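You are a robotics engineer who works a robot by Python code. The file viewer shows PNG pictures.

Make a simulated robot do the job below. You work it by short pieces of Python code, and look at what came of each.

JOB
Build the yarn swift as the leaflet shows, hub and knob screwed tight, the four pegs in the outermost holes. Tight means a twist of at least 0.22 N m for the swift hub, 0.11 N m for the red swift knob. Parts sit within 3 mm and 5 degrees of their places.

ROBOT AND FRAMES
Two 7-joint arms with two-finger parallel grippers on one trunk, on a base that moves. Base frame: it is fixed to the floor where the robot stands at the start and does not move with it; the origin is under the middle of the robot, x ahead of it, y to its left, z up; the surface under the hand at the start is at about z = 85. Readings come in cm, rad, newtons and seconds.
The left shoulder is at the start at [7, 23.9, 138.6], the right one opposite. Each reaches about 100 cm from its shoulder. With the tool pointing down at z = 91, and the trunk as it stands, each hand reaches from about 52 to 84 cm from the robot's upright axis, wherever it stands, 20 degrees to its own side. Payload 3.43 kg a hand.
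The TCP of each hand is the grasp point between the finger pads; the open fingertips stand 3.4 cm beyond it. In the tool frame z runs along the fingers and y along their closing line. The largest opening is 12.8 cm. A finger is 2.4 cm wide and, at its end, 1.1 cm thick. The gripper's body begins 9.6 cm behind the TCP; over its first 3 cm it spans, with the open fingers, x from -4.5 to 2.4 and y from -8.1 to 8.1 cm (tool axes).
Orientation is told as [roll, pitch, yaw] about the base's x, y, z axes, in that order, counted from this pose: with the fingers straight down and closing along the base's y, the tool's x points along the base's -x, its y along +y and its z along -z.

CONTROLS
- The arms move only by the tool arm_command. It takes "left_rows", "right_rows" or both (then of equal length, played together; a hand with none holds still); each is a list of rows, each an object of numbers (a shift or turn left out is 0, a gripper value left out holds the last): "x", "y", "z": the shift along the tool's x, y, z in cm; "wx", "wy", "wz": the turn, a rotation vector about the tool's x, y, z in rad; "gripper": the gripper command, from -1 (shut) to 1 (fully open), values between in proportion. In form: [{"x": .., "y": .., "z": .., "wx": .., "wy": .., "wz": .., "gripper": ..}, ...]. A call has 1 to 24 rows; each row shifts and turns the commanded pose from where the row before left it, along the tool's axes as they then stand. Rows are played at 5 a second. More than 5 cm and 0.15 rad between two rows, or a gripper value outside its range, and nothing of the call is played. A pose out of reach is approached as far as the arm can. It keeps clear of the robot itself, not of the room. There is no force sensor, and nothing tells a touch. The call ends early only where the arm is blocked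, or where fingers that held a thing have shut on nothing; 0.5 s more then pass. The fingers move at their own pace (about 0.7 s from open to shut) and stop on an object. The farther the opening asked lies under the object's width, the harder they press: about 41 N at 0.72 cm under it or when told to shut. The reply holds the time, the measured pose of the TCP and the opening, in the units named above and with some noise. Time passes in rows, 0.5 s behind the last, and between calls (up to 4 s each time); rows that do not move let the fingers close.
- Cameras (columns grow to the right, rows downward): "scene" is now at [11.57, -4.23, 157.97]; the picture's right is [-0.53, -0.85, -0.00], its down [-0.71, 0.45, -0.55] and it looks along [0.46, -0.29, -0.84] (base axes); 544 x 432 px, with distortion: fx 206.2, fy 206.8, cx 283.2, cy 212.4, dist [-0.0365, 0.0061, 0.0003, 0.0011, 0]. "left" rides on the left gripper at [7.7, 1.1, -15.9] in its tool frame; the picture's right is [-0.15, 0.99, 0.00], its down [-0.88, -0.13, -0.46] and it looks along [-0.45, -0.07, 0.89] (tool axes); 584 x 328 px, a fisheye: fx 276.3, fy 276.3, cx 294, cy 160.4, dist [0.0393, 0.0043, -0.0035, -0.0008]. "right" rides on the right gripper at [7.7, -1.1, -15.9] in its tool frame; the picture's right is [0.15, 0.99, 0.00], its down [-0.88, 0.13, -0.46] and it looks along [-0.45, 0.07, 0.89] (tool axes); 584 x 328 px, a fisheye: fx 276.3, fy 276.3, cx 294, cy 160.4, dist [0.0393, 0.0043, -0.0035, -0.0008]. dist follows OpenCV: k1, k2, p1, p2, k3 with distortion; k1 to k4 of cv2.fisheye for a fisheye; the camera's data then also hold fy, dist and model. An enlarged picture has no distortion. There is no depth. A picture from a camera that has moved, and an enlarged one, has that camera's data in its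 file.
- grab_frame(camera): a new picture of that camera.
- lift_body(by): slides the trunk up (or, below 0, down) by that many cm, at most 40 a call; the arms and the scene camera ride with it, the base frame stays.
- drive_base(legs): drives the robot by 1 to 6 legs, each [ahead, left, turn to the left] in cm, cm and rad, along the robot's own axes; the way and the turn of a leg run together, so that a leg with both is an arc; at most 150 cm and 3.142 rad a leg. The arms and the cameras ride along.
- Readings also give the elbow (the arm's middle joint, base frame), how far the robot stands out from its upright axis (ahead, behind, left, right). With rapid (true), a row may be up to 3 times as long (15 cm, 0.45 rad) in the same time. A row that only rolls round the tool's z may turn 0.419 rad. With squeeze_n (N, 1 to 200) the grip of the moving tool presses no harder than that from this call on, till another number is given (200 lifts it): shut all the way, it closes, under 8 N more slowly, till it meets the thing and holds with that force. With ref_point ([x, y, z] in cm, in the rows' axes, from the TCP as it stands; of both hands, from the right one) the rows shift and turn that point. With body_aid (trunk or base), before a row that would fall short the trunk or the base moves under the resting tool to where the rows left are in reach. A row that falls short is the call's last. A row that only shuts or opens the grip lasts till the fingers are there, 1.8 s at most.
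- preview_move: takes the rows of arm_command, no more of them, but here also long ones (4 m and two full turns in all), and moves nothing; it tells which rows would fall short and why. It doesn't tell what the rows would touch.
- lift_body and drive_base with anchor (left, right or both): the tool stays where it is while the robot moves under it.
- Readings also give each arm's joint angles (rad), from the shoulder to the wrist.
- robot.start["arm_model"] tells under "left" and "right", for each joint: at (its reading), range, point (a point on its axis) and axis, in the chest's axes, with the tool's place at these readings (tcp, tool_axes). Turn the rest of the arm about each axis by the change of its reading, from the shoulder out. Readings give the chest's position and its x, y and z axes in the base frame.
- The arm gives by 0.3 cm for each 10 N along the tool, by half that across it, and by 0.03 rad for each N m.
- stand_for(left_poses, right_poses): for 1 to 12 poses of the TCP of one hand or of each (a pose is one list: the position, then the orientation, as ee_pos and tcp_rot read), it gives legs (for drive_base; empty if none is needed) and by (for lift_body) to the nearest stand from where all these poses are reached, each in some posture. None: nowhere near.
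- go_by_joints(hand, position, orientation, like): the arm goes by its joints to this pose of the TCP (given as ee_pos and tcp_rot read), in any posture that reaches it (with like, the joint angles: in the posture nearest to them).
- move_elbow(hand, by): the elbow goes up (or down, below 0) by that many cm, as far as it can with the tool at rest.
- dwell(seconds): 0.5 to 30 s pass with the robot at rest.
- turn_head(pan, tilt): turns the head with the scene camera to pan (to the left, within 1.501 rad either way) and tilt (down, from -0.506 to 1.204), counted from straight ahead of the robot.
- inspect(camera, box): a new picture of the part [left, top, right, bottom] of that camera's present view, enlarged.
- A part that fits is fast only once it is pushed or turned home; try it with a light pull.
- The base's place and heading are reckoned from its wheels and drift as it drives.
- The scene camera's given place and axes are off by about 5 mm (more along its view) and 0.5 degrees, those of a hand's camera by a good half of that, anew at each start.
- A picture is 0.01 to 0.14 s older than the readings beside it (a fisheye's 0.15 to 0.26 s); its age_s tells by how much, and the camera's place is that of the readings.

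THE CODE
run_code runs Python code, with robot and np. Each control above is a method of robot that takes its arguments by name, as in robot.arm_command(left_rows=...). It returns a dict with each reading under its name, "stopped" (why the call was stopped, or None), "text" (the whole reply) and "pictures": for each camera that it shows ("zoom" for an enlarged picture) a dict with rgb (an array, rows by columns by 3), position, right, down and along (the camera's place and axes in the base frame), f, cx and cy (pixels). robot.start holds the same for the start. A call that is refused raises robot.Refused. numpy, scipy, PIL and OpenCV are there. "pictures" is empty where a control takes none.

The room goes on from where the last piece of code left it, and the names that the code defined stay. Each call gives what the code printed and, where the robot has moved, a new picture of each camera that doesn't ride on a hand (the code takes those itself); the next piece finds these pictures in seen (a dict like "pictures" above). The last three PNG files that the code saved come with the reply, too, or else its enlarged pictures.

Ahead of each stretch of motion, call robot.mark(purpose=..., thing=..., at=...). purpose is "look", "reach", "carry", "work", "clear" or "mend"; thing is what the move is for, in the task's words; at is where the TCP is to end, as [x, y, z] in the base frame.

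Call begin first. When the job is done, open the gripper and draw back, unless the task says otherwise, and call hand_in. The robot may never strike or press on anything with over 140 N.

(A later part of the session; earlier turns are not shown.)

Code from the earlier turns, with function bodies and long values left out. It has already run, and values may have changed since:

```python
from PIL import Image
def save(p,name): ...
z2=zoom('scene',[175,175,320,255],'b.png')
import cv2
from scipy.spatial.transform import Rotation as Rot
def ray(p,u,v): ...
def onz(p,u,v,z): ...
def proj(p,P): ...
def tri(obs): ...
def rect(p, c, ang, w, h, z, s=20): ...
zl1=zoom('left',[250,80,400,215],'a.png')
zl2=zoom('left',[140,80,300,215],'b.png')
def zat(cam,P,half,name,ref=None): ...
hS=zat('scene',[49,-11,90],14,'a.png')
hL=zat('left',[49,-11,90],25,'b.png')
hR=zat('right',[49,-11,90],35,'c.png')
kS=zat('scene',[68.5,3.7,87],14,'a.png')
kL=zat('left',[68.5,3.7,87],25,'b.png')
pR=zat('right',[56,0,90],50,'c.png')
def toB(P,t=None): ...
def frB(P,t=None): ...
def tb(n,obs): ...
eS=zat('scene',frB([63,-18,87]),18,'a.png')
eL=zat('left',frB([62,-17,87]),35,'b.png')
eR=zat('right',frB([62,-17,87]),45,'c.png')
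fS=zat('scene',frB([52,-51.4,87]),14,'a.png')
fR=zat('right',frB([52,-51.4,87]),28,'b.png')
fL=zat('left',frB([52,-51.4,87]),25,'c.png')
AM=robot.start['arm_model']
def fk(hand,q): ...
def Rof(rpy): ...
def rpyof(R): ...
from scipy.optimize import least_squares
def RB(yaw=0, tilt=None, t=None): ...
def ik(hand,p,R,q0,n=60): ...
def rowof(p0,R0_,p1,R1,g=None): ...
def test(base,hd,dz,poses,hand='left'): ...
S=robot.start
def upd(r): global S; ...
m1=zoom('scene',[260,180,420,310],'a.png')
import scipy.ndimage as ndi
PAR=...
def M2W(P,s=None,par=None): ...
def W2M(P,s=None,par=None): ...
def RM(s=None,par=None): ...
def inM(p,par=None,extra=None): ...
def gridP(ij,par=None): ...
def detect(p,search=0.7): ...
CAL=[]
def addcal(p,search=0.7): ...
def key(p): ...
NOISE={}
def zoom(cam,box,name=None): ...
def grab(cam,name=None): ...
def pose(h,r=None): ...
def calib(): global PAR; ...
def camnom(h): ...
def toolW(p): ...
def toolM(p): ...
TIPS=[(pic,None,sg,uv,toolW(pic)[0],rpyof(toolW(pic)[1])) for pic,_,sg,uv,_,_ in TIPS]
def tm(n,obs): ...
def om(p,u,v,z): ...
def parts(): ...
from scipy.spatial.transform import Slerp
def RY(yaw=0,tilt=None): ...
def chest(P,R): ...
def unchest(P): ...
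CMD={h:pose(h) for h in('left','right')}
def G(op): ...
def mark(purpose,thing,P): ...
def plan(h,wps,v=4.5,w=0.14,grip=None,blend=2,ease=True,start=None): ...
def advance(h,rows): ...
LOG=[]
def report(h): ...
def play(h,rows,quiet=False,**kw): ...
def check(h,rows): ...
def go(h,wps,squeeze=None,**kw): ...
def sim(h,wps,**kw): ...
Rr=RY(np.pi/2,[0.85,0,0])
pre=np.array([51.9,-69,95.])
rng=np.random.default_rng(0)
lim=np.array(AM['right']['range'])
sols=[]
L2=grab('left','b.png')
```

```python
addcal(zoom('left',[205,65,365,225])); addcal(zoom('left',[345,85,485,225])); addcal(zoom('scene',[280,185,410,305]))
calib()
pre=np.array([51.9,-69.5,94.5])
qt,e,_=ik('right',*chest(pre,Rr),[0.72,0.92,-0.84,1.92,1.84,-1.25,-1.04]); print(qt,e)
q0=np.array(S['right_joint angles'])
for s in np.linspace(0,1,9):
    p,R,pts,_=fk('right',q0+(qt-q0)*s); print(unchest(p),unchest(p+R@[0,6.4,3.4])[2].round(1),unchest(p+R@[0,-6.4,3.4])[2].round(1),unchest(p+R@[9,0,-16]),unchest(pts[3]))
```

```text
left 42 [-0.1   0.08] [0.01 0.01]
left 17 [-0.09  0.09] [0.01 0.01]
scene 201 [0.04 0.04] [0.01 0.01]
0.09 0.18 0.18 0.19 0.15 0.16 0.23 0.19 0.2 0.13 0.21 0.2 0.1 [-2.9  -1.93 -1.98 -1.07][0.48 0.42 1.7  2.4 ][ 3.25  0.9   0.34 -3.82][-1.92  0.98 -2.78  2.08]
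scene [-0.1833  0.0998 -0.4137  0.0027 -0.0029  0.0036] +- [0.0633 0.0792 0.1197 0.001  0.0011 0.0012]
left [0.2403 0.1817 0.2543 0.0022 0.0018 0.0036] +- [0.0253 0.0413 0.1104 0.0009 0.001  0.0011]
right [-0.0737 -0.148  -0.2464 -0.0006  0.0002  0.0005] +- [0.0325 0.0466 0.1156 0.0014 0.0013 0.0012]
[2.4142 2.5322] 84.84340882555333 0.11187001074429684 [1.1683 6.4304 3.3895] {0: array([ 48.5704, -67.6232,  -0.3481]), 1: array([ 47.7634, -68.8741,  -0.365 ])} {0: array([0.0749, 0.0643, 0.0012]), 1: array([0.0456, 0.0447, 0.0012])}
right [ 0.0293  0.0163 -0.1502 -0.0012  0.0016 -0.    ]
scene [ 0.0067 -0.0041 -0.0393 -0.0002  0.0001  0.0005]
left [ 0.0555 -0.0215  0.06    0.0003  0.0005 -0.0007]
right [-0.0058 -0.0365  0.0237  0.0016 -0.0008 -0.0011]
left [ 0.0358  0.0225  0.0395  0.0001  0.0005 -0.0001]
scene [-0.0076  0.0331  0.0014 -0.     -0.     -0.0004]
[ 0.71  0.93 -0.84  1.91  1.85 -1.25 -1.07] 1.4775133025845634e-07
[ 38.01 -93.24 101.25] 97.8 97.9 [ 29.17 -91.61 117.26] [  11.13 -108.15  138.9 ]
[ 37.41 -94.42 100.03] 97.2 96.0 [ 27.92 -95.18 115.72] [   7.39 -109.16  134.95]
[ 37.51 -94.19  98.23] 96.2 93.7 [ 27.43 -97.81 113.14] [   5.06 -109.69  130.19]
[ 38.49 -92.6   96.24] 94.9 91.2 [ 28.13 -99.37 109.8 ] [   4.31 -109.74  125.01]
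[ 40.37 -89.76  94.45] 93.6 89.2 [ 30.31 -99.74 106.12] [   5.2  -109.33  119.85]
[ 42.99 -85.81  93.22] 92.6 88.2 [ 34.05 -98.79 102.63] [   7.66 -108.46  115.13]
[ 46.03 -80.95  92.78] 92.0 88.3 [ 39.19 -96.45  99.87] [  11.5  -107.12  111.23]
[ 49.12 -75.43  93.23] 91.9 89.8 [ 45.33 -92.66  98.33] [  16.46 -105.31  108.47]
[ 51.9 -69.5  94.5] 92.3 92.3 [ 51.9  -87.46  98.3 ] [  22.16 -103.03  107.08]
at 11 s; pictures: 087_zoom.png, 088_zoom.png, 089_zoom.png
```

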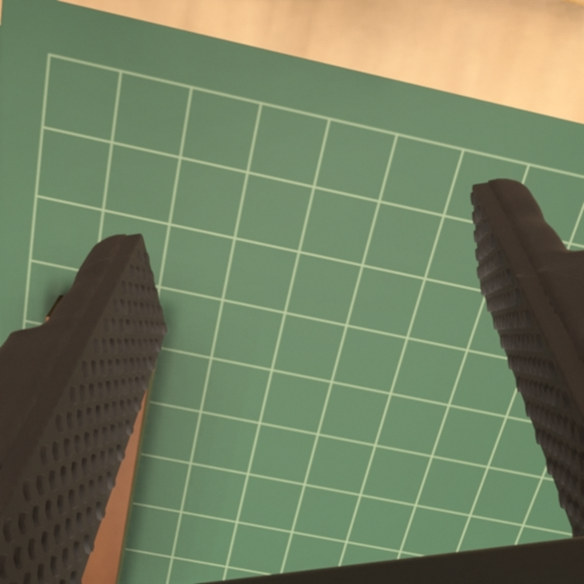

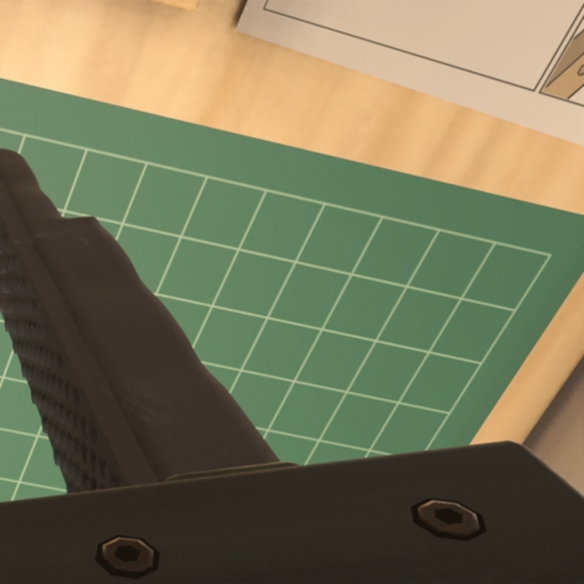

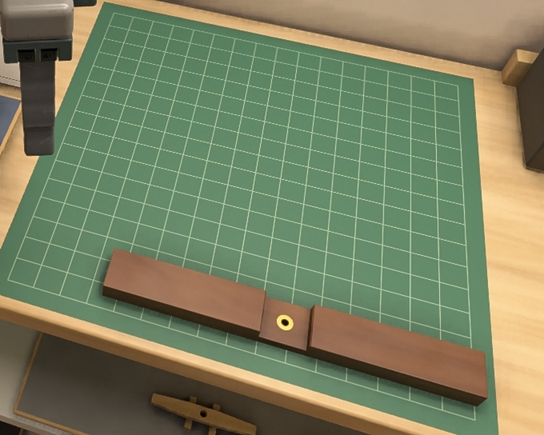

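```python
pre=np.array([51.9,-71,97.])
qt,e,_=ik('right',*chest(pre,Rr),[0.8,0.97,-0.95,1.92,1.88,-1.2,-1.07])
mark('reach','lower foot bar',[51.9,-66.5,88.3])
r=upd(robot.go_by_joints(hand='right',position=[float(x) for x in M2W(pre)],orientation=[float(x) for x in rpyof(RM()@Rr)],like=[float(x) for x in qt]))
CMD['right']=(pre,Rr); report('right'); report('left'); print(S['chest position'])
R2=grab('right','a.png'); print(toolM(R2)[0])
```

```text
right t 15.6 pos [ 51.84 -70.97  97.04] meas-cmd [-0.06  0.03  0.04] mrad [ 4.   0.6 -4. ] open 12.79 q [ 0.78  0.99 -0.89  1.93  1.92 -1.23 -1.07] elbow [  21.63 -104.68  109.98]
left t 15.6 pos [ 57.84 -27.03 101.84] meas-cmd [-0.16 -0.03 -0.16] mrad [-2.8 -1.1  3. ] open 6.96 q [ 2.01  0.83 -2.18  2.23  1.65 -1.18  0.28] elbow [ 51.42   4.13 138.28]
[-7.81, -42.76, 126.51]
[ 51.98 -71.08  96.91]
at 16 s; pictures: scene, a.png
```

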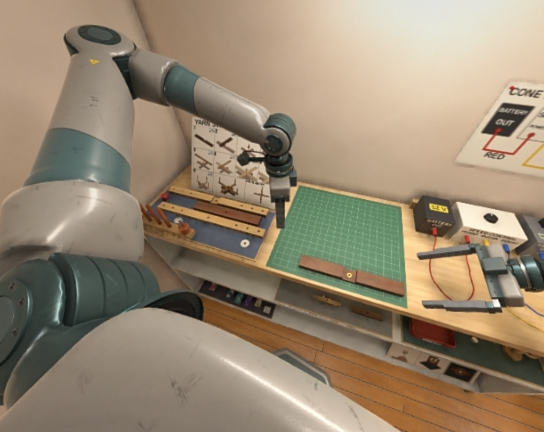

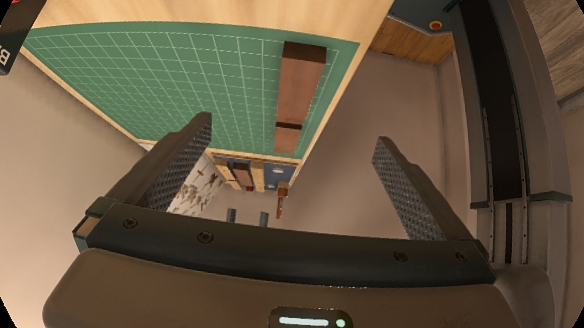

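```python
r2a=zoom('right',[240,25,380,165],'a.png'); addcal(r2a); addcal(zoom('right',[120,20,260,160]))
s2=zoom('scene',[290,225,415,315],'b.png'); addcal(s2)
calib()
r2b=zoom('right',[205,145,305,230],'c.png')
```

```text
right 32 [-0.01  0.33] [0.01 0.1 ]
right 126 [0.06 0.28] [0.04 0.08]
scene 119 [ 0.02 -0.01] [0.01 0.01]
0.09 0.18 0.18 0.19 0.15 0.16 0.23 0.19 0.2 0.14 0.21 0.2 0.1 0.15 0.22 0.13 [-2.76 -2.13 -1.89 -1.27][0.41 0.45 1.6  2.39][ 3.18  0.84  0.23 -3.86][-2.04  1.13 -2.87  2.29]
scene [-0.183   0.0839 -0.4497  0.0027 -0.003   0.0033] +- [0.0553 0.0604 0.0936 0.0008 0.001  0.001 ]
left [0.2393 0.1913 0.2177 0.0022 0.0019 0.0035] +- [0.0248 0.0364 0.0703 0.0009 0.001  0.001 ]
right [-0.0665 -0.1305 -0.2795 -0.0001 -0.      0.0004] +- [0.0283 0.0393 0.0648 0.001  0.0011 0.001 ]
[2.4138 2.532 ] 84.88870621014442 0.06022126465974084 [1.1697 6.4379 3.379 ] {0: array([ 48.5656, -67.6135,  -0.3479]), 1: array([ 47.7613, -68.8651,  -0.3648])} {0: array([0.065 , 0.0621, 0.0011]), 1: array([0.0372, 0.0377, 0.0009])}
left [ 0.0585 -0.0131  0.0588  0.0002  0.0006 -0.0007]
right [-0.0045 -0.0287  0.0194  0.0011 -0.0005 -0.001 ]
left [ 0.031   0.0255  0.037  -0.      0.0005 -0.0001]
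scene [-0.0065  0.0247  0.0055 -0.     -0.     -0.0003]
right [ 0.0078 -0.0151  0.004   0.0009 -0.0003 -0.0002]
scene [-0.0049  0.0191 -0.0089  0.     -0.0002 -0.0004]
at 16 s; pictures: a.png, b.png, c.png
```

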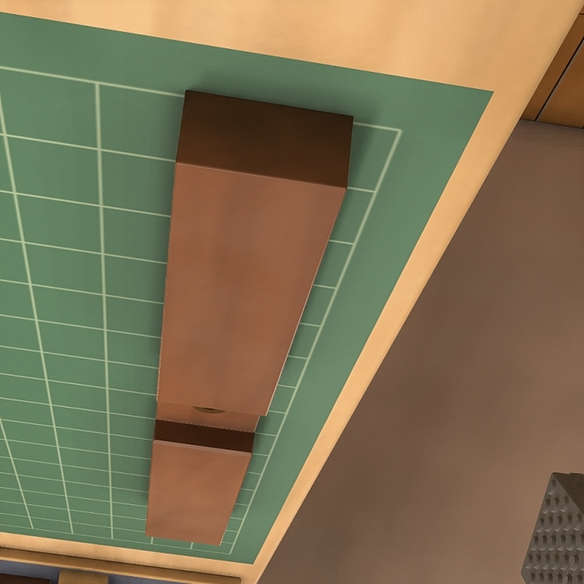

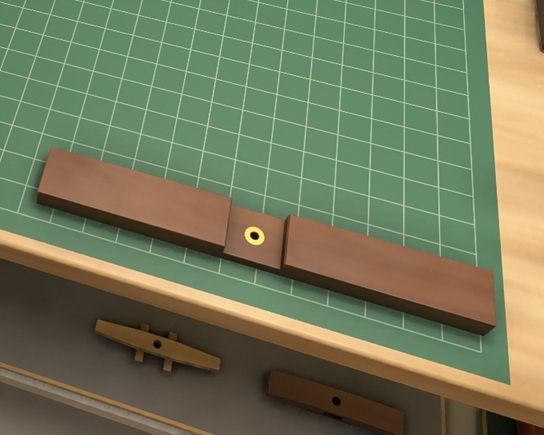

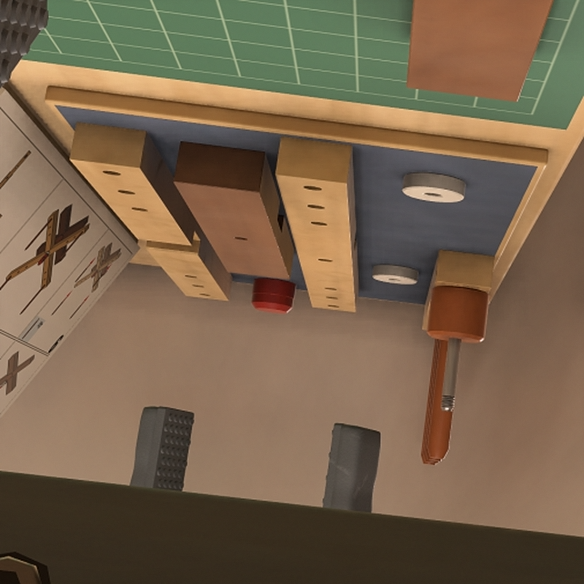

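```python
tm('R far',[(r2a,176,163),(s2,494,271)]); tm('R near',[(r2a,347,187),(s2,496,325)]); tm('R near bot',[(r2a,353,116),(s2,484,335)])
tm('L far',[(r2a,146,535),(s2,51,148),(r2b,407,87)]); tm('L near',[(r2a,221,544),(s2,37,191),(r2b,519,100)])
tm('armU R near',[(eS,425,369),(eL,154,113),(eR,274,82),(r2b,348,183)])
tm('armU R near bot',[(eS,420,402),(eL,193,93),(eR,270,61),(r2b,353,144)])
tm('armU R far',[(eS,391,282),(eL,160,219),(eR,210,185),(r2b,275,174)])
tm('footU near',[(eS,268,273),(eL,291,277),(eR,310,278),(r2b,259,192)])
tm('footU far',[(eS,236,170),(eL,295,400),(eR,236,394),(r2b,174,181)])
tm('armL near',[(eS,263,131),(eL,257,431),(eR,168,411),(r2b,139,165)])
tm('armL far',[(eS,240,54),(eR,114,496),(r2b,70,156)])
tm('armU L near',[(kS,337,402),(kL,306,73),(pR,215,329),(r2b,356,312)])
tm('armL L near',[(kS,256,135),(kL,277,399),(r2b,226,300)])
tm('footU hole',[(z2,339,179),(zl2,336,340),(r2b,241,238.5)])
tm('knobtop',[(kS,274,217),(kL,294,304),(r2b,271,310)])
tm('washer2',[(hS,23,197),(hL,552,485),(hR,246,439),(r2b,394,279)])
tm('washer1',[(z2,470,238),(zl2,128,131),(eR,520,29),(r2b,434,194)])
tm('hub tip',[(hS,246,124),(hL,281,383),(hR,382,399),(r2b,447,411)])
tm('tray corner',[(eS,317,64),(eL,196,491),(eR,20,437)])
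print('leaflet corner',om(zoom('left',[345,85,485,225]),240,30,84.8), om(zl1,285,525,84.8),om(zl1,0,481,84.8))
```

```text
R far [ 53.87 -67.64  86.92] [0.0, 0.0]
R near [ 49.94 -67.58  86.84] [0.03, 0.03]
R near bot [ 49.94 -67.6   84.93] [0.02, 0.02]
L far [ 53.82 -35.66  86.84] [0.01, 0.05, 0.04]
L near [ 49.87 -35.6   86.8 ] [0.03, 0.06, 0.03]
armU R near [ 56.16 -20.49  87.45] [0.06, 0.08, 0.03, 0.06]
armU R near bot [ 56.16 -20.43  85.63] [0.14, 0.09, 0.06, 0.05]
armU R far [ 59.36 -20.47  87.44] [0.06, 0.05, 0.01, 0.0]
footU near [ 60.32 -16.88  87.66] [0.05, 0.04, 0.03, 0.02]
footU far [ 64.27 -16.87  87.67] [0.1, 0.06, 0.09, 0.04]
armL near [ 65.76 -18.14  87.37] [0.07, 0.04, 0.09, 0.04]
armL far [ 68.88 -18.16  87.38] [0.12, 0.14, 0.06]
armU L near [56.17 25.42 87.55] [0.06, 0.05, 0.13, 0.08]
armL L near [65.84 27.86 87.37] [0.1, 0.03, 0.13]
footU hole [62.27 -2.89 87.66] [0.06, 0.05, 0.02]
knobtop [62.47 27.1  87.86] [0.08, 0.08, 0.01]
washer2 [53.62 13.79 86.46] [0.08, 0.03, 0.09, 0.05]
washer1 [ 52.19 -15.5   86.45] [0.06, 0.03, 0.09, 0.06]
hub tip [49.4   6.66 95.14] [0.1, 0.05, 0.09, 0.04]
tray corner [ 69.29 -20.92  85.79] [0.11, 0.05, 0.06]
leaflet corner [ 72.   -21.68  84.8 ] [71.95 20.59 84.8 ] [72.13  2.82 84.8 ]
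at 16 s; pictures: 097_zoom.png
```

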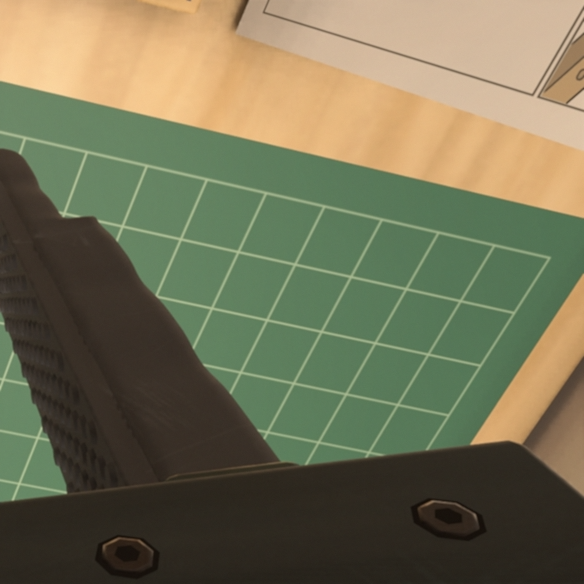

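```python
gp=np.array([51.9,-66.05,88.35])
mark('reach','lower foot bar',gp)
rows,_=plan('right',[(gp+[0,-1,3],Rr),(gp,Rr)],v=3,grip=G(6.5))
rows+=[{'gripper':-1}]
play('right',rows,squeeze_n=60)
a=zoom('scene',[350,250,450,320],'a.png'); b=zoom('right',[240,80,370,210],'b.png')
```

```text
right t 17.9 pos [ 51.83 -66.16  88.26] meas-cmd [-0.07 -0.11 -0.09] mrad [ 0.   4.  -1.5] open 3.94 q [ 0.67  0.88 -0.96  1.88  1.76 -1.13 -1.09] elbow [  22.87 -101.52  104.61]
at 18 s; pictures: scene, a.png, b.png
```

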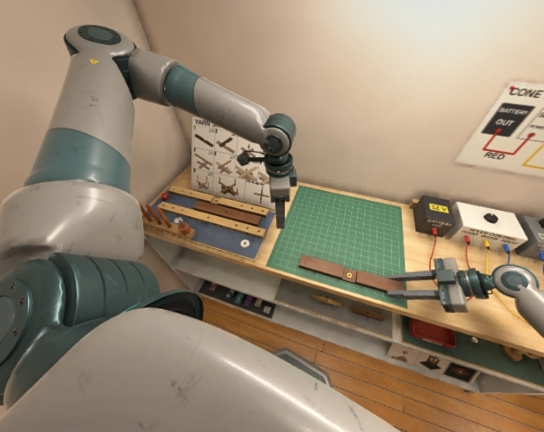

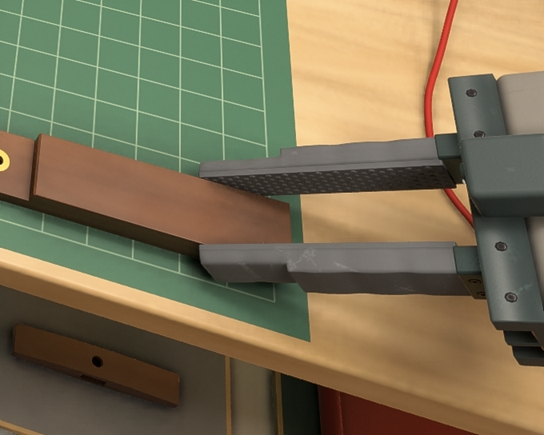

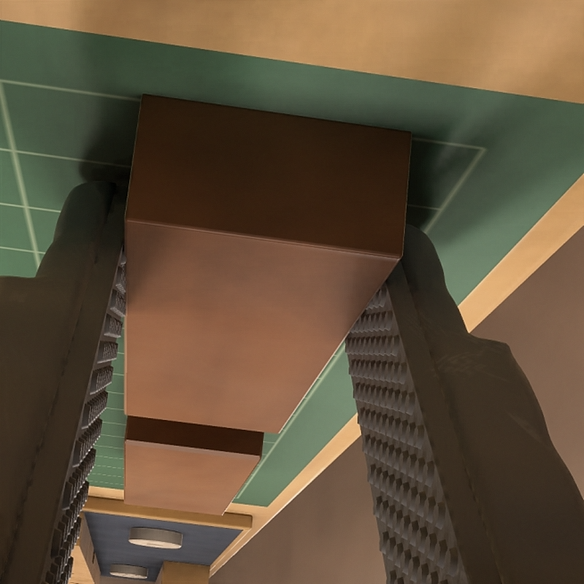

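```python
gq=gp+[11.6,5.1,0]
mark('carry','lower foot bar',gq)
go('right',[(gp+[0.8,0.35,1.0],Rr),(gq+[-0.8,-0.35,1.0],Rr),(gq,Rr)],v=1.6,blend=1)
Rl=RY(-np.pi/2)
mark('reach','upper foot bar',[62.3,-7,89.4])
go('left',[([62.3,-18.7,96],Rl),([62.35,-18.7,92.2],Rl)],v=3,grip=G(2.8))
a=zoom('left',[225,55,365,195],'a.png'); b=zoom('scene',[215,175,305,255],'b.png'); c=zoom('right',[250,140,340,220],'c.png')
print(toolM(a)[0])
```

```text
right t 20.4 pos [ 63.45 -60.89  88.45] meas-cmd [-0.05  0.06  0.1 ] mrad [-3.  -1.3 -3.5] open 3.94 q [ 0.85  0.61 -1.01  1.55  1.74 -1.2  -1.12] elbow [ 33.31 -94.56 103.88]
left t 22.8 pos [ 62.16 -18.61  92.17] meas-cmd [-0.19  0.09 -0.03] mrad [ 2.  -2.   1.6] open 2.8 q [ 1.76  1.   -2.14  2.07  1.45 -1.16 -0.32] elbow [ 48.55   9.73 129.88]
[ 62.16 -18.68  92.25]
at 23 s; pictures: scene, a.png, b.png, c.png
```

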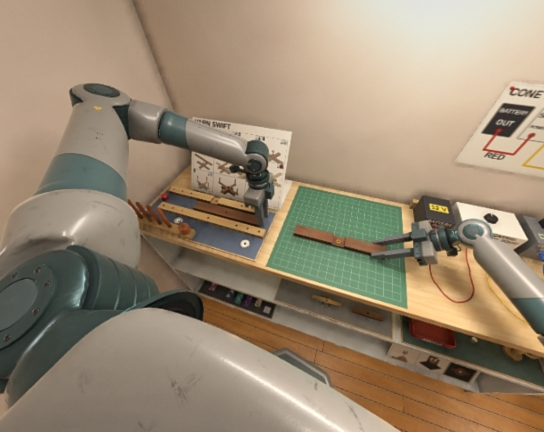

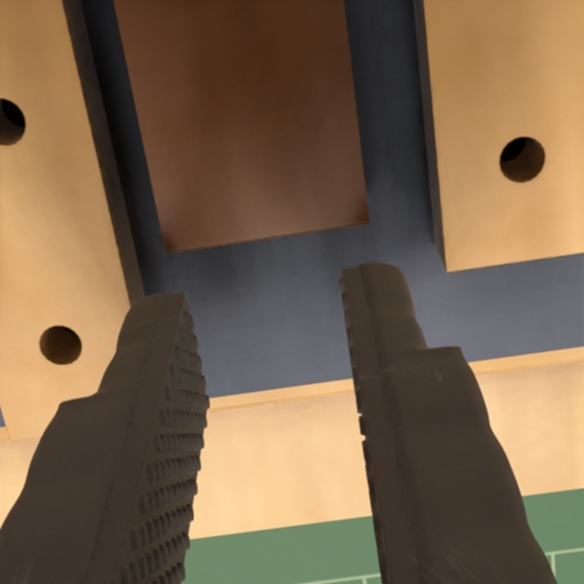

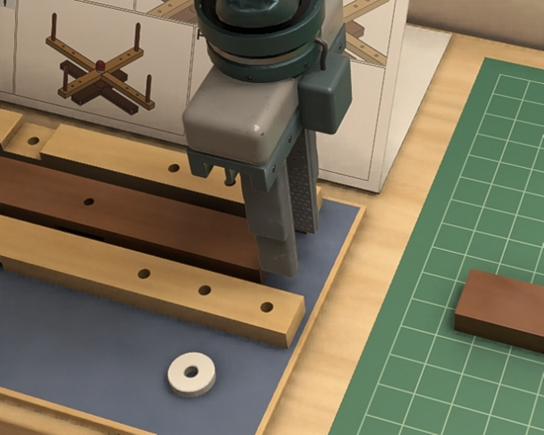

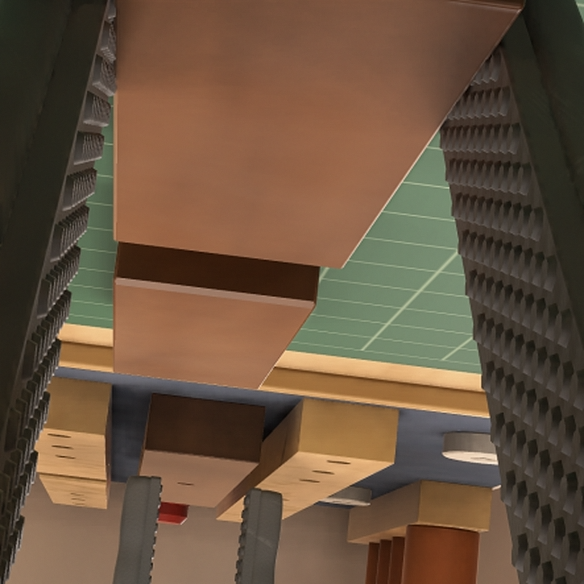

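```python
def oncmd(p):
    """hand picture placed so that the tool is at its commanded position"""
    h=p['cam']; q=inM(p); t,R=toolM(p); pc,Rc=CMD[h]
    Rm=Rot.from_matrix([R,pose(h)[1]]).mean().as_matrix(); D=Rm@R.T
    q.update(position=pc+D@(q['position']-t),right=D@q['right'],down=D@q['down'],along=D@q['along']); return q
q=oncmd(a)
print('foot',onz(q,166,253,87.66),onz(q,369,223,87.66),onz(q,119,0,87.66),onz(q,345,0,87.66))
print('armU far edge',onz(q,67,0,87.45),onz(q,130,300,87.45),'armL near',onz(q,447,271,87.45),onz(q,423,0,87.45))
print('tips',onz(q,183,293,88.8),onz(q,343,270,88.8),'outer',onz(q,122,322,90),onz(q,410,290,90))
```

```text
foot [ 60.51 -17.09  87.66] [ 64.46 -17.09  87.66] [ 60.6  -12.5   87.66] [ 64.5  -13.09  87.66]
armU far edge [ 59.66 -12.38  87.45] [ 59.57 -17.99  87.45] armL near [ 65.88 -18.34  87.45] [ 65.87 -13.31  87.45]
tips [ 60.84 -17.56  88.8 ] [ 63.84 -17.57  88.8 ] outer [ 59.85 -17.54  90.  ] [ 64.94 -17.71  90.  ]
at 23 s; pictures: none, as the robot has not moved
```

```python
mark('reach','upper foot bar',[62.3,-7,89.45])
r1,_=plan('left',[([62.45,-18.8,89.45],Rl)],v=1.5)
r2,_=plan('left',[([62.47,-7.1,89.45],Rl)],v=1.5,start=(np.array([62.45,-18.8,89.45]),Rl))
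play('left',r1+[{},{'gripper':G(4.6)},{}]+r2)
a=zoom('left',[215,20,365,170],'a.png'); b=zoom('scene',[170,180,280,260],'b.png')
```

```text
left t 26.6 pos [62.45 -7.02 89.35] meas-cmd [-0.02  0.08 -0.1 ] mrad [1.  1.  0.6] open 4.6 q [ 1.68  1.24 -2.1   1.98  1.43 -1.17 -0.63] elbow [ 41.45  15.76 126.83]
at 27 s; pictures: scene, a.png, b.png
```

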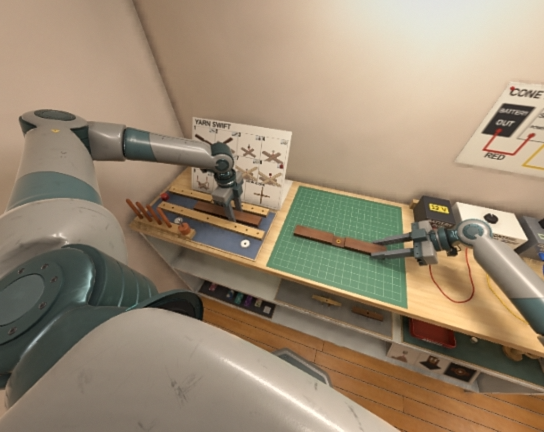

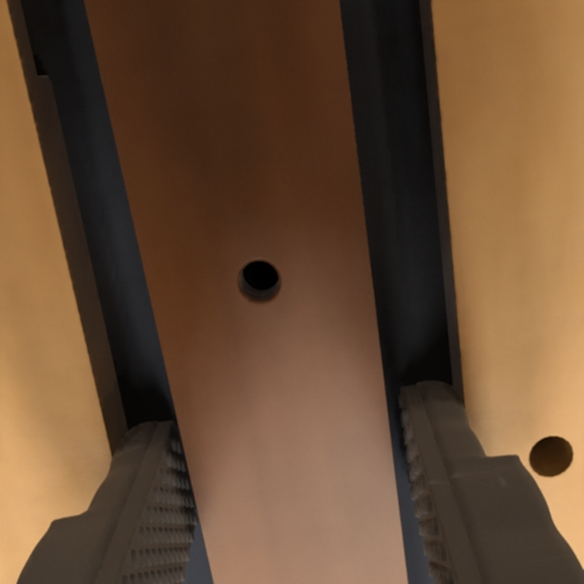

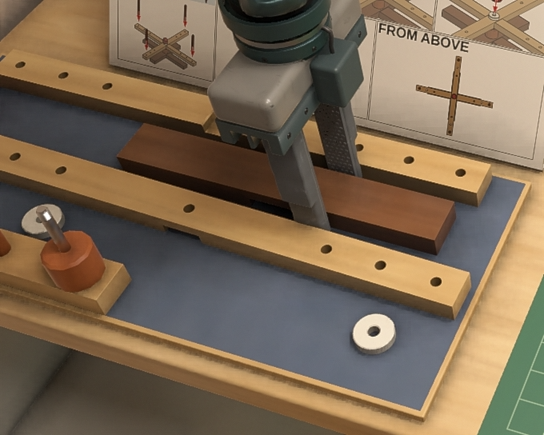

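```python
def intool(p):
    """hand picture with the camera in the tool frame"""
    o,Rc=camnom(p['cam']); e=PAR['cam'][p['cam']]; R=Rc@Rot.from_rotvec(e[3:]).as_matrix()
    q=dict(p); q.update(position=o+Rc@e[:3],right=R[:,0],down=R[:,1],along=R[:,2]); return q
n1=zoom('scene',[285,210,395,275]); 
print(onz(oncmd(a),259.5,281,87.66))
play('left',[{'gripper':-1}],squeeze_n=50)
f0=zoom('left',[215,20,365,170])
mark('carry','upper foot bar',[67.6,-46.5,88.7])
go('left',[([62.47,-7.1,93],Rl),([62.5,-10,95],Rl),([63,-20,95.5],Rl),([67.6,-46.5,94],RY(0)),([67.6,-46.5,90.6],RY(0))],v=2.5,w=0.12)
f1=zoom('left',[200,0,380,180],'a.png'); f2=zoom('scene',[315,215,365,260],'b.png'); f3=zoom('right',[250,140,340,220],'c.png')
```

```text
[62.47 -3.1  87.66]
left t 27.9 pos [62.45 -7.04 89.32] meas-cmd [-0.02  0.06 -0.13] mrad [1.  2.  1.6] open 3.96 q [ 1.68  1.24 -2.1   1.98  1.43 -1.17 -0.63] elbow [ 41.06  15.68 127.15]
left t 33.0 pos [ 67.39 -46.6   90.59] meas-cmd [-0.21 -0.1  -0.01] mrad [ 1.  -6.  -8.2] open 3.96 q [ 1.59  0.36 -1.93  1.66  1.55 -1.22  1.47] elbow [ 60.25 -15.71 126.39]
at 33 s; pictures: scene, a.png, b.png, c.png
```

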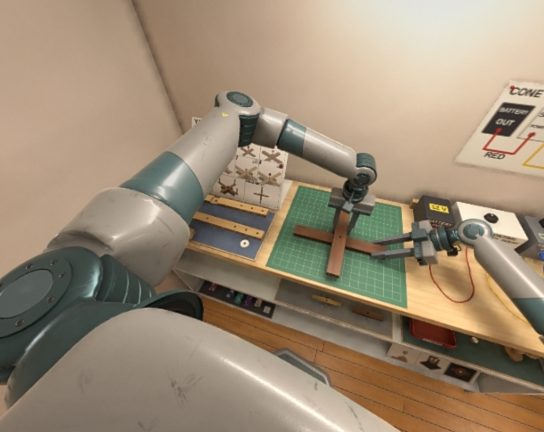

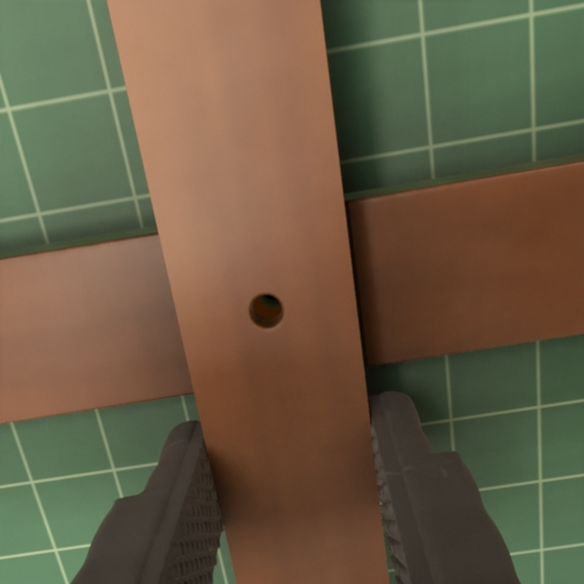

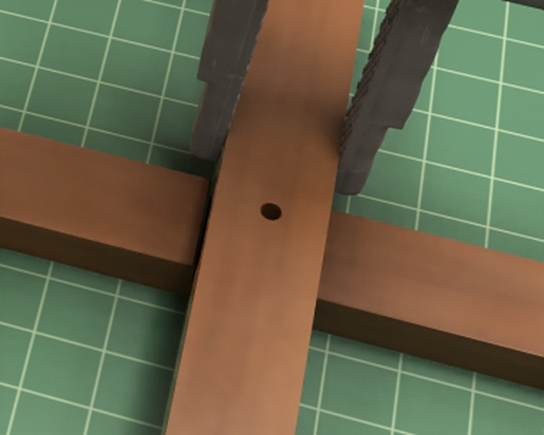

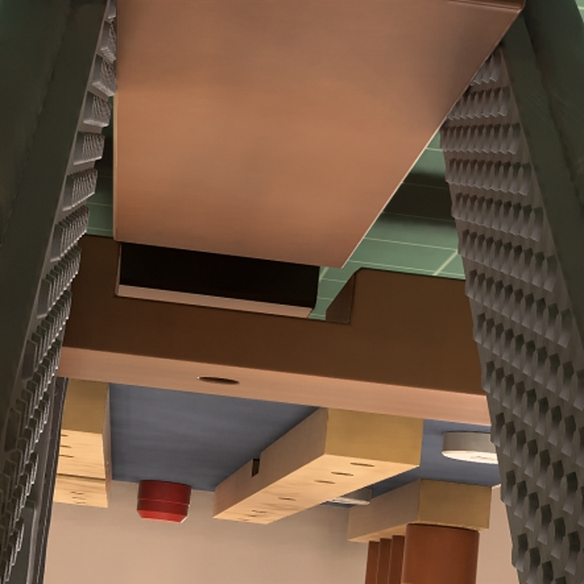

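```python
def fix(*ps,add=True):
    """refine this moment's camera pose on the mat grid"""
    ds=[(p,detect(p)) for p in ps]; ds=[(p,d) for p,d in ds if len(d)]
    def res(x): return np.concatenate([(proj(inM(p,extra=x),gridP(d[:,:2]))-d[:,2:4]).ravel()/0.4 for p,d in ds]+[x/np.array([.08,.08,.08,.0015,.0015,.0015])])
    x=least_squares(res,np.zeros(6),loss='soft_l1',f_scale=2.5,x_scale='jac').x; NOISE[key(ps[0])]=x
    if add: CAL.extend([({k:v for k,v in p.items() if k!='rgb'},d) for p,d in ds if len(d)>=4])
    print('fix',ps[0]['cam'],[len(d) for _,d in ds],x[:3],x[3:]*1000)
def Q(p): return inM(p,extra=NOISE.get(key(p)))
def prof(img,pts):
    return np.stack([ndi.map_coordinates(img[...,k].astype(float),[pts[...,1],pts[...,0]],order=1,mode='nearest') for k in range(3)],-1)
def edge(p,A_,B_,w=5,n=30):
    A_,B_=np.array(A_,float),np.array(B_,float); d=(B_-A_)/np.linalg.norm(B_-A_); nn=np.array([-d[1],d[0]])
    s=np.linspace(0,1,n); o=np.arange(-w-3,w+3.01,0.25); img=cv2.GaussianBlur(p['rgb'].astype(np.float32),(0,0),1.0)
    pr=prof(img,A_+s[:,None,None]*(B_-A_)+o[None,:,None]*nn)
    g=np.linalg.norm(ndi.gaussian_filter1d(pr,3,axis=1,order=1),axis=2); g[:,np.abs(o)>w]=0; off=o[g.argmax(1)]
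    c=least_squares(lambda c:c[0]+c[1]*s-off,[np.median(off),0],loss='cauchy',f_scale=0.5).x
    return A_+c[0]*nn,B_+(c[0]+c[1])*nn
def line(q,A_,B_,z,name='',w=5):
    a,b=edge(q,A_,B_,w); Pa,Pb=onz(q,*a,z),onz(q,*b,z); d=Pb-Pa
    ang=(np.arctan2(d[1],d[0])+np.pi/4)%(np.pi/2)-np.pi/4
    print(name,Pa,Pb,'ang %.4f'%ang); return Pa,Pb
def circle(q,uv,r,z,name='',w=0.1,arcs=None,draw=None,fixr=False):
    """fit a level circle of about radius r at height z; arcs: list of (from,to) degrees in the plane"""
    c=onz(q,*uv,z); img=cv2.GaussianBlur(q['rgb'].astype(np.float32),(0,0),0.8)
    th=np.radians(np.concatenate([np.arange(a,b,4) for a,b in (arcs or [(0,360)])])); D=np.c_[np.cos(th),np.sin(th),0*th]
    for it in range(3):
        ww=w if it==0 else w/2
        o=np.linspace(-1.5*ww,1.5*ww,61); P=c+(r+o)[None,:,None]*D[:,None,:]
        pr=prof(img,proj(q,P.reshape(-1,3)).reshape(len(th),-1,2))
        g=np.linalg.norm(ndi.gaussian_filter1d(pr,2,axis=1,order=1),axis=2); g[:,np.abs(o)>ww]=0
        E=c+(r+o[g.argmax(1)])[:,None]*D
        s=least_squares(lambda x:np.r_[np.linalg.norm(E[:,:2]-x[:2],axis=1)-(r if fixr else x[2])],[c[0],c[1],r],loss='cauchy',f_scale=0.02)
        c=np.array([s.x[0],s.x[1],z]); r=r if fixr else s.x[2]
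    uv=proj(q,c)[0]
    with np.printoptions(precision=3): print(name,c,'dia %.3f'%(2*r),'med res %.3f'%np.median(np.abs(s.fun)),'px',uv.round(1))
    if draw is not None:
        for u,v in proj(q,c+r*D)[::2]: cv2.circle(draw,(int(round(u)),int(round(v))),0,(0,255,255),-1)
    return c,uv
fix(f1,zoom('left',[370,20,560,200]),zoom('left',[60,40,240,220])); fix(zoom('scene',[280,185,410,305])); fix(n1); fix(zoom('right',[90,70,260,220]),zoom('right',[340,110,500,240]))
nut,uvn=circle(Q(n1),proj(Q(n1),[63.5,-46.5,85.9])[0],0.75,85.9,'nut',w=0.2)
c1,uv1=circle(Q(f1),(266,310),0.35,88.75,'hole L'); c2,uv2=circle(Q(f2),(271,212),0.35,88.75,'hole S')
tm('hole',[(f1,*uv1),(f2,*uv2),(f3,217,380)])
q=Q(f1)
line(q,(110,5),(232,570),88.75,'upper right'); line(q,(321,5),(386,570),88.75,'upper left')
line(q,(5,258),(150,236),86.87,'lower near R');line(q,(365,201),(580,167),86.87,'lower near L');line(q,(5,422),(185,394),86.87,'lower far R');line(q,(380,364),(580,335),86.87,'lower far L')
circle(intool(f0),(259.5,281),0.35,1.79,'hole in tool before');circle(intool(f1),(266,310),0.35,1.79,'after')
print(toolM(f1)[0])
save(n1,'a.png')
```

```text
fix left [8, 25, 24] [ 0.05  0.01 -0.03] [-0.54  0.43 -0.44]
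fix scene [133] [-0.01  0.01  0.02] [-0.17  0.12 -0.32]
fix scene [170] [-0.01  0.01 -0.01] [ 0.07 -0.12 -0.23]
fix right [61, 26] [ 0.   -0.03 -0.08] [0.52 1.46 0.67]
nut [ 63.569 -46.363  85.9  ] dia 1.405 med res 0.006 px [261.3 209.3]
hole L [ 63.381 -46.523  88.75 ] dia 0.757 med res 0.005 px [265.6 310.9]
hole S [ 63.356 -46.535  88.75 ] dia 0.723 med res 0.005 px [270.5 211.1]
hole [ 63.35 -46.52  88.84] [0.01, 0.05, 0.04]
upper right [ 57.28 -48.48  88.75] [ 69.87 -48.56  88.75] ang -0.0066
upper left [ 57.89 -44.47  88.75] [ 70.51 -44.53  88.75] ang -0.0048
lower near R [ 61.57 -52.63  86.87] [ 61.6  -49.07  86.87] ang -0.0080
lower near L [ 61.58 -43.93  86.87] [ 61.56 -38.99  86.87] ang 0.0049
lower far R [ 65.55 -53.99  86.87] [ 65.5  -49.11  86.87] ang 0.0104
lower far L [ 65.53 -44.01  86.87] [ 65.55 -38.95  86.87] ang -0.0035
hole in tool before [ 3.954 -0.015  1.79 ] dia 0.746 med res 0.007 px [259.2 283.5]
after [ 3.97 -0.03  1.79] dia 0.751 med res 0.005 px [265.6 310.9]
[ 67.31 -46.57  90.66]
at 33 s; pictures: a.png
```

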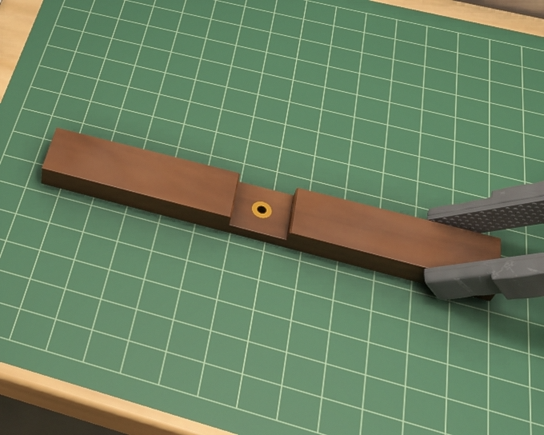

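```python
def nudge(h,d=(0,0,0),rv=(0,0,0),about=None,base=None):
    p,R=base or CMD[h]; D=Rot.from_rotvec(rv).as_matrix(); c=p if about is None else np.array(about,float)
    return c+D@(p-c)+np.array(d,float),D@R
w1=nudge('left',[0.2,0.15,-0.5],[0,0.004,0.006],about=[63.6,-46.5,88.8]); w2=nudge('left',[0,0,-1.75],base=w1)
mark('work','upper foot bar',w2[0])
go('left',[w1,w2],v=0.4,blend=0.5)
f1=zoom('left',[200,0,380,180],'a.png'); f2=zoom('scene',[285,200,395,285],'b.png'); f3=zoom('right',[250,140,340,220],'c.png')
```

```text
left t 34.9 pos [ 67.63 -46.45  89.33] meas-cmd [-0.18 -0.13  1.  ] mrad [11.9  9.1 -2.3] open 3.97 q [ 1.59  0.35 -1.96  1.61  1.58 -1.21  1.45] elbow [ 60.62 -16.37 125.6 ]
at 35 s; pictures: scene, a.png, b.png, c.png
```

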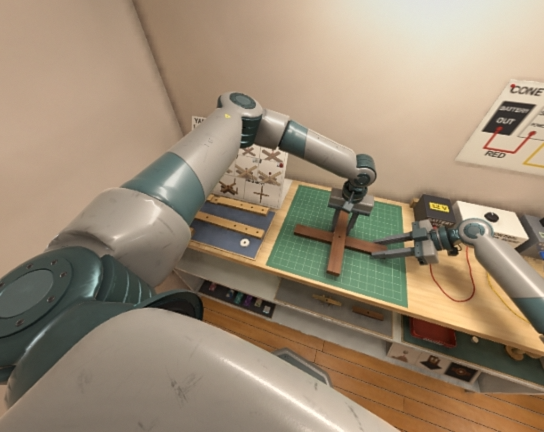

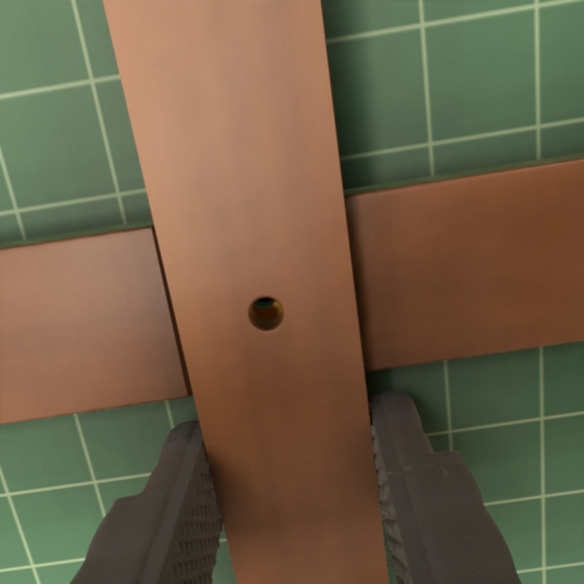

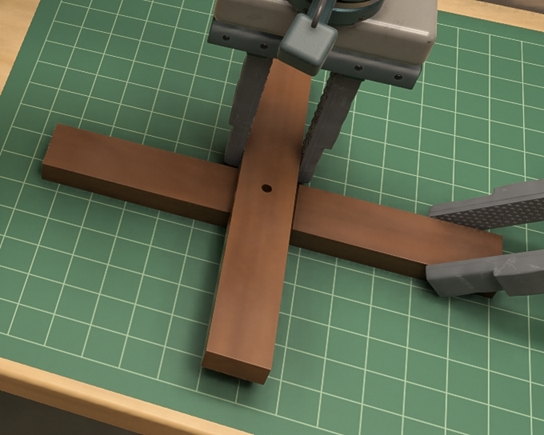

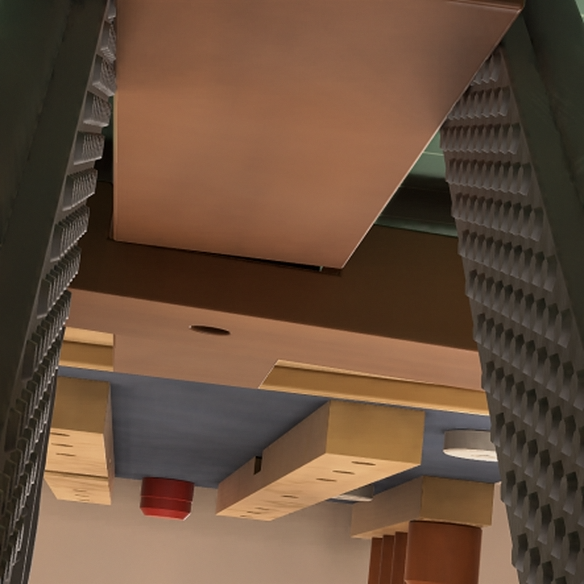

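```python
fix(f1,zoom('left',[370,20,560,200]),zoom('left',[60,40,240,220])); fix(f2); fix(zoom('right',[90,70,260,220]),zoom('right',[340,110,500,240]))
f4=zoom('scene',[320,220,360,255],'a.png'); f5=zoom('right',[258,162,314,202],'b.png'); f6=zoom('left',[235,55,330,140],'c.png')
tm('hole',[(f1,266,313),(f2,266.5,188),(f3,210,330)])
q=Q(f1)
line(q,(105,5),(232,570),87.7,'upper right'); line(q,(323,5),(385,570),87.7,'upper left')
line(q,(5,248),(145,226),86.87,'lower near R');line(q,(365,194),(580,161),86.87,'lower near L');line(q,(5,424),(185,396),86.87,'lower far R');line(q,(380,369),(580,340),86.87,'lower far L')
line(q,(153,232),(186,390),86.87,'notch right edge')
q=Q(f2); line(q,(60,126),(225,161),86.87,'far L'); line(q,(305,184),(420,212),86.87,'far R')
print(onz(q,56,125,86.87),onz(q,42,164,86.87),onz(Q(n1),56,128,86.87),onz(Q(n1),41,168,86.87))
report('right')
```

```text
fix left [5, 24, 20] [ 0.19  0.08 -0.06] [-0.01 -1.45 -0.12]
fix scene [119] [-0.    0.01 -0.01] [ 0.13 -0.15 -0.29]
fix right [55, 23] [-0.13 -0.01 -0.09] [-0.15  0.18  1.74]
hole [ 63.59 -46.37  87.88] [0.02, 0.03, 0.02]
upper right [ 57.49 -48.47  87.7 ] [ 69.97 -48.31  87.7 ] ang 0.0126
upper left [ 58.08 -44.37  87.7 ] [ 70.59 -44.34  87.7 ] ang 0.0024
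lower near R [ 61.52 -51.98  86.87] [ 61.55 -48.77  86.87] ang -0.0112
lower near L [ 61.54 -43.84  86.87] [ 61.54 -39.15  86.87] ang 0.0018
lower far R [ 65.46 -53.27  86.87] [ 65.44 -48.71  86.87] ang 0.0039
lower far L [ 65.48 -43.91  86.87] [ 65.52 -39.11  86.87] ang -0.0081
notch right edge [ 61.65 -48.57  86.87] [ 65.3  -48.53  86.87] ang 0.0109
far L [ 65.52 -30.83  86.87] [ 65.49 -43.25  86.87] ang -0.0024
far R [ 65.46 -49.06  86.87] [ 65.44 -57.    86.87] ang -0.0028
[ 65.27 -30.54  86.87] [ 61.46 -30.55  86.87] [ 65.43 -30.39  86.87] [ 61.5  -30.35  86.87]
right t 34.9 pos [ 63.4  -61.01  88.21] meas-cmd [-0.1  -0.06 -0.14] mrad [ 1.   4.6 -6.7] open 3.94 q [ 0.85  0.61 -1.01  1.55  1.74 -1.2  -1.11] elbow [ 33.04 -94.81 103.57]
at 35 s; pictures: a.png, b.png, c.png
```

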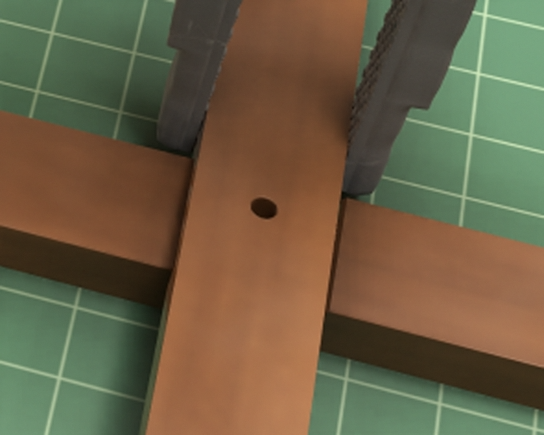

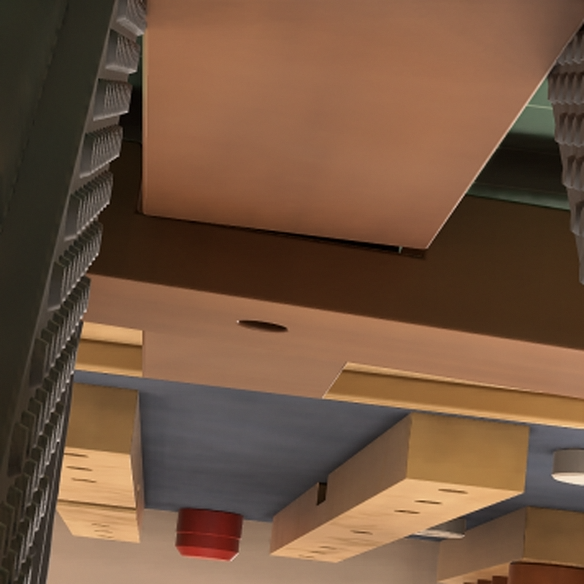

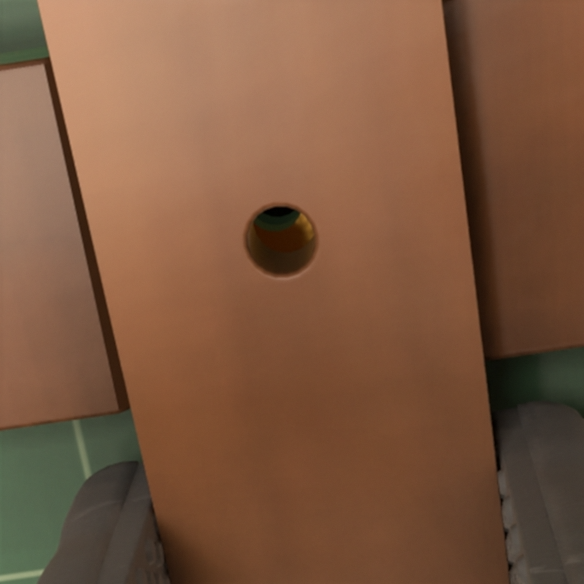

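```python
w1=nudge('left',[0,0,1.0]); w2=nudge('left',[0.1,-0.03,0.25],[0,0,-0.008],about=[63.8,-46.4,88],base=w1)
mark('mend','upper foot bar',w2[0])
go('left',[w1,w2],v=0.4,blend=0.5)
def lapview():
    global f1,f2,f5
    f1=zoom('left',[200,0,380,180],'a.png'); f2=zoom('scene',[285,200,395,285],'b.png'); f5=zoom('right',[258,162,314,202])
    Image.fromarray((255*(f5['rgb']/255.)**0.55).astype(np.uint8)).resize((1168,1168),Image.BICUBIC).save('c.png')
    fix(f1,zoom('left',[370,20,560,200]),zoom('left',[60,40,240,220]),add=False); fix(f2,add=False); fix(zoom('right',[90,70,260,220]),zoom('right',[340,110,500,240]),add=False)
lapview()
```

```text
left t 36.7 pos [ 67.73 -46.46  89.63] meas-cmd [-0.18 -0.07  0.05] mrad [ 4.   1.  -1.2] open 3.95 q [ 1.59  0.36 -1.95  1.63  1.57 -1.2   1.45] elbow [ 60.57 -15.58 125.68]
fix left [7, 24, 23] [-0.04 -0.08 -0.04] [ 0.01 -1.27 -0.42]
fix scene [119] [-0.    0.02 -0.01] [ 0.2  -0.2  -0.27]
fix right [52, 25] [ 0.07 -0.05 -0.05] [ 2.95 -3.77 -1.05]
at 37 s; pictures: scene, a.png, b.png, c.png
```

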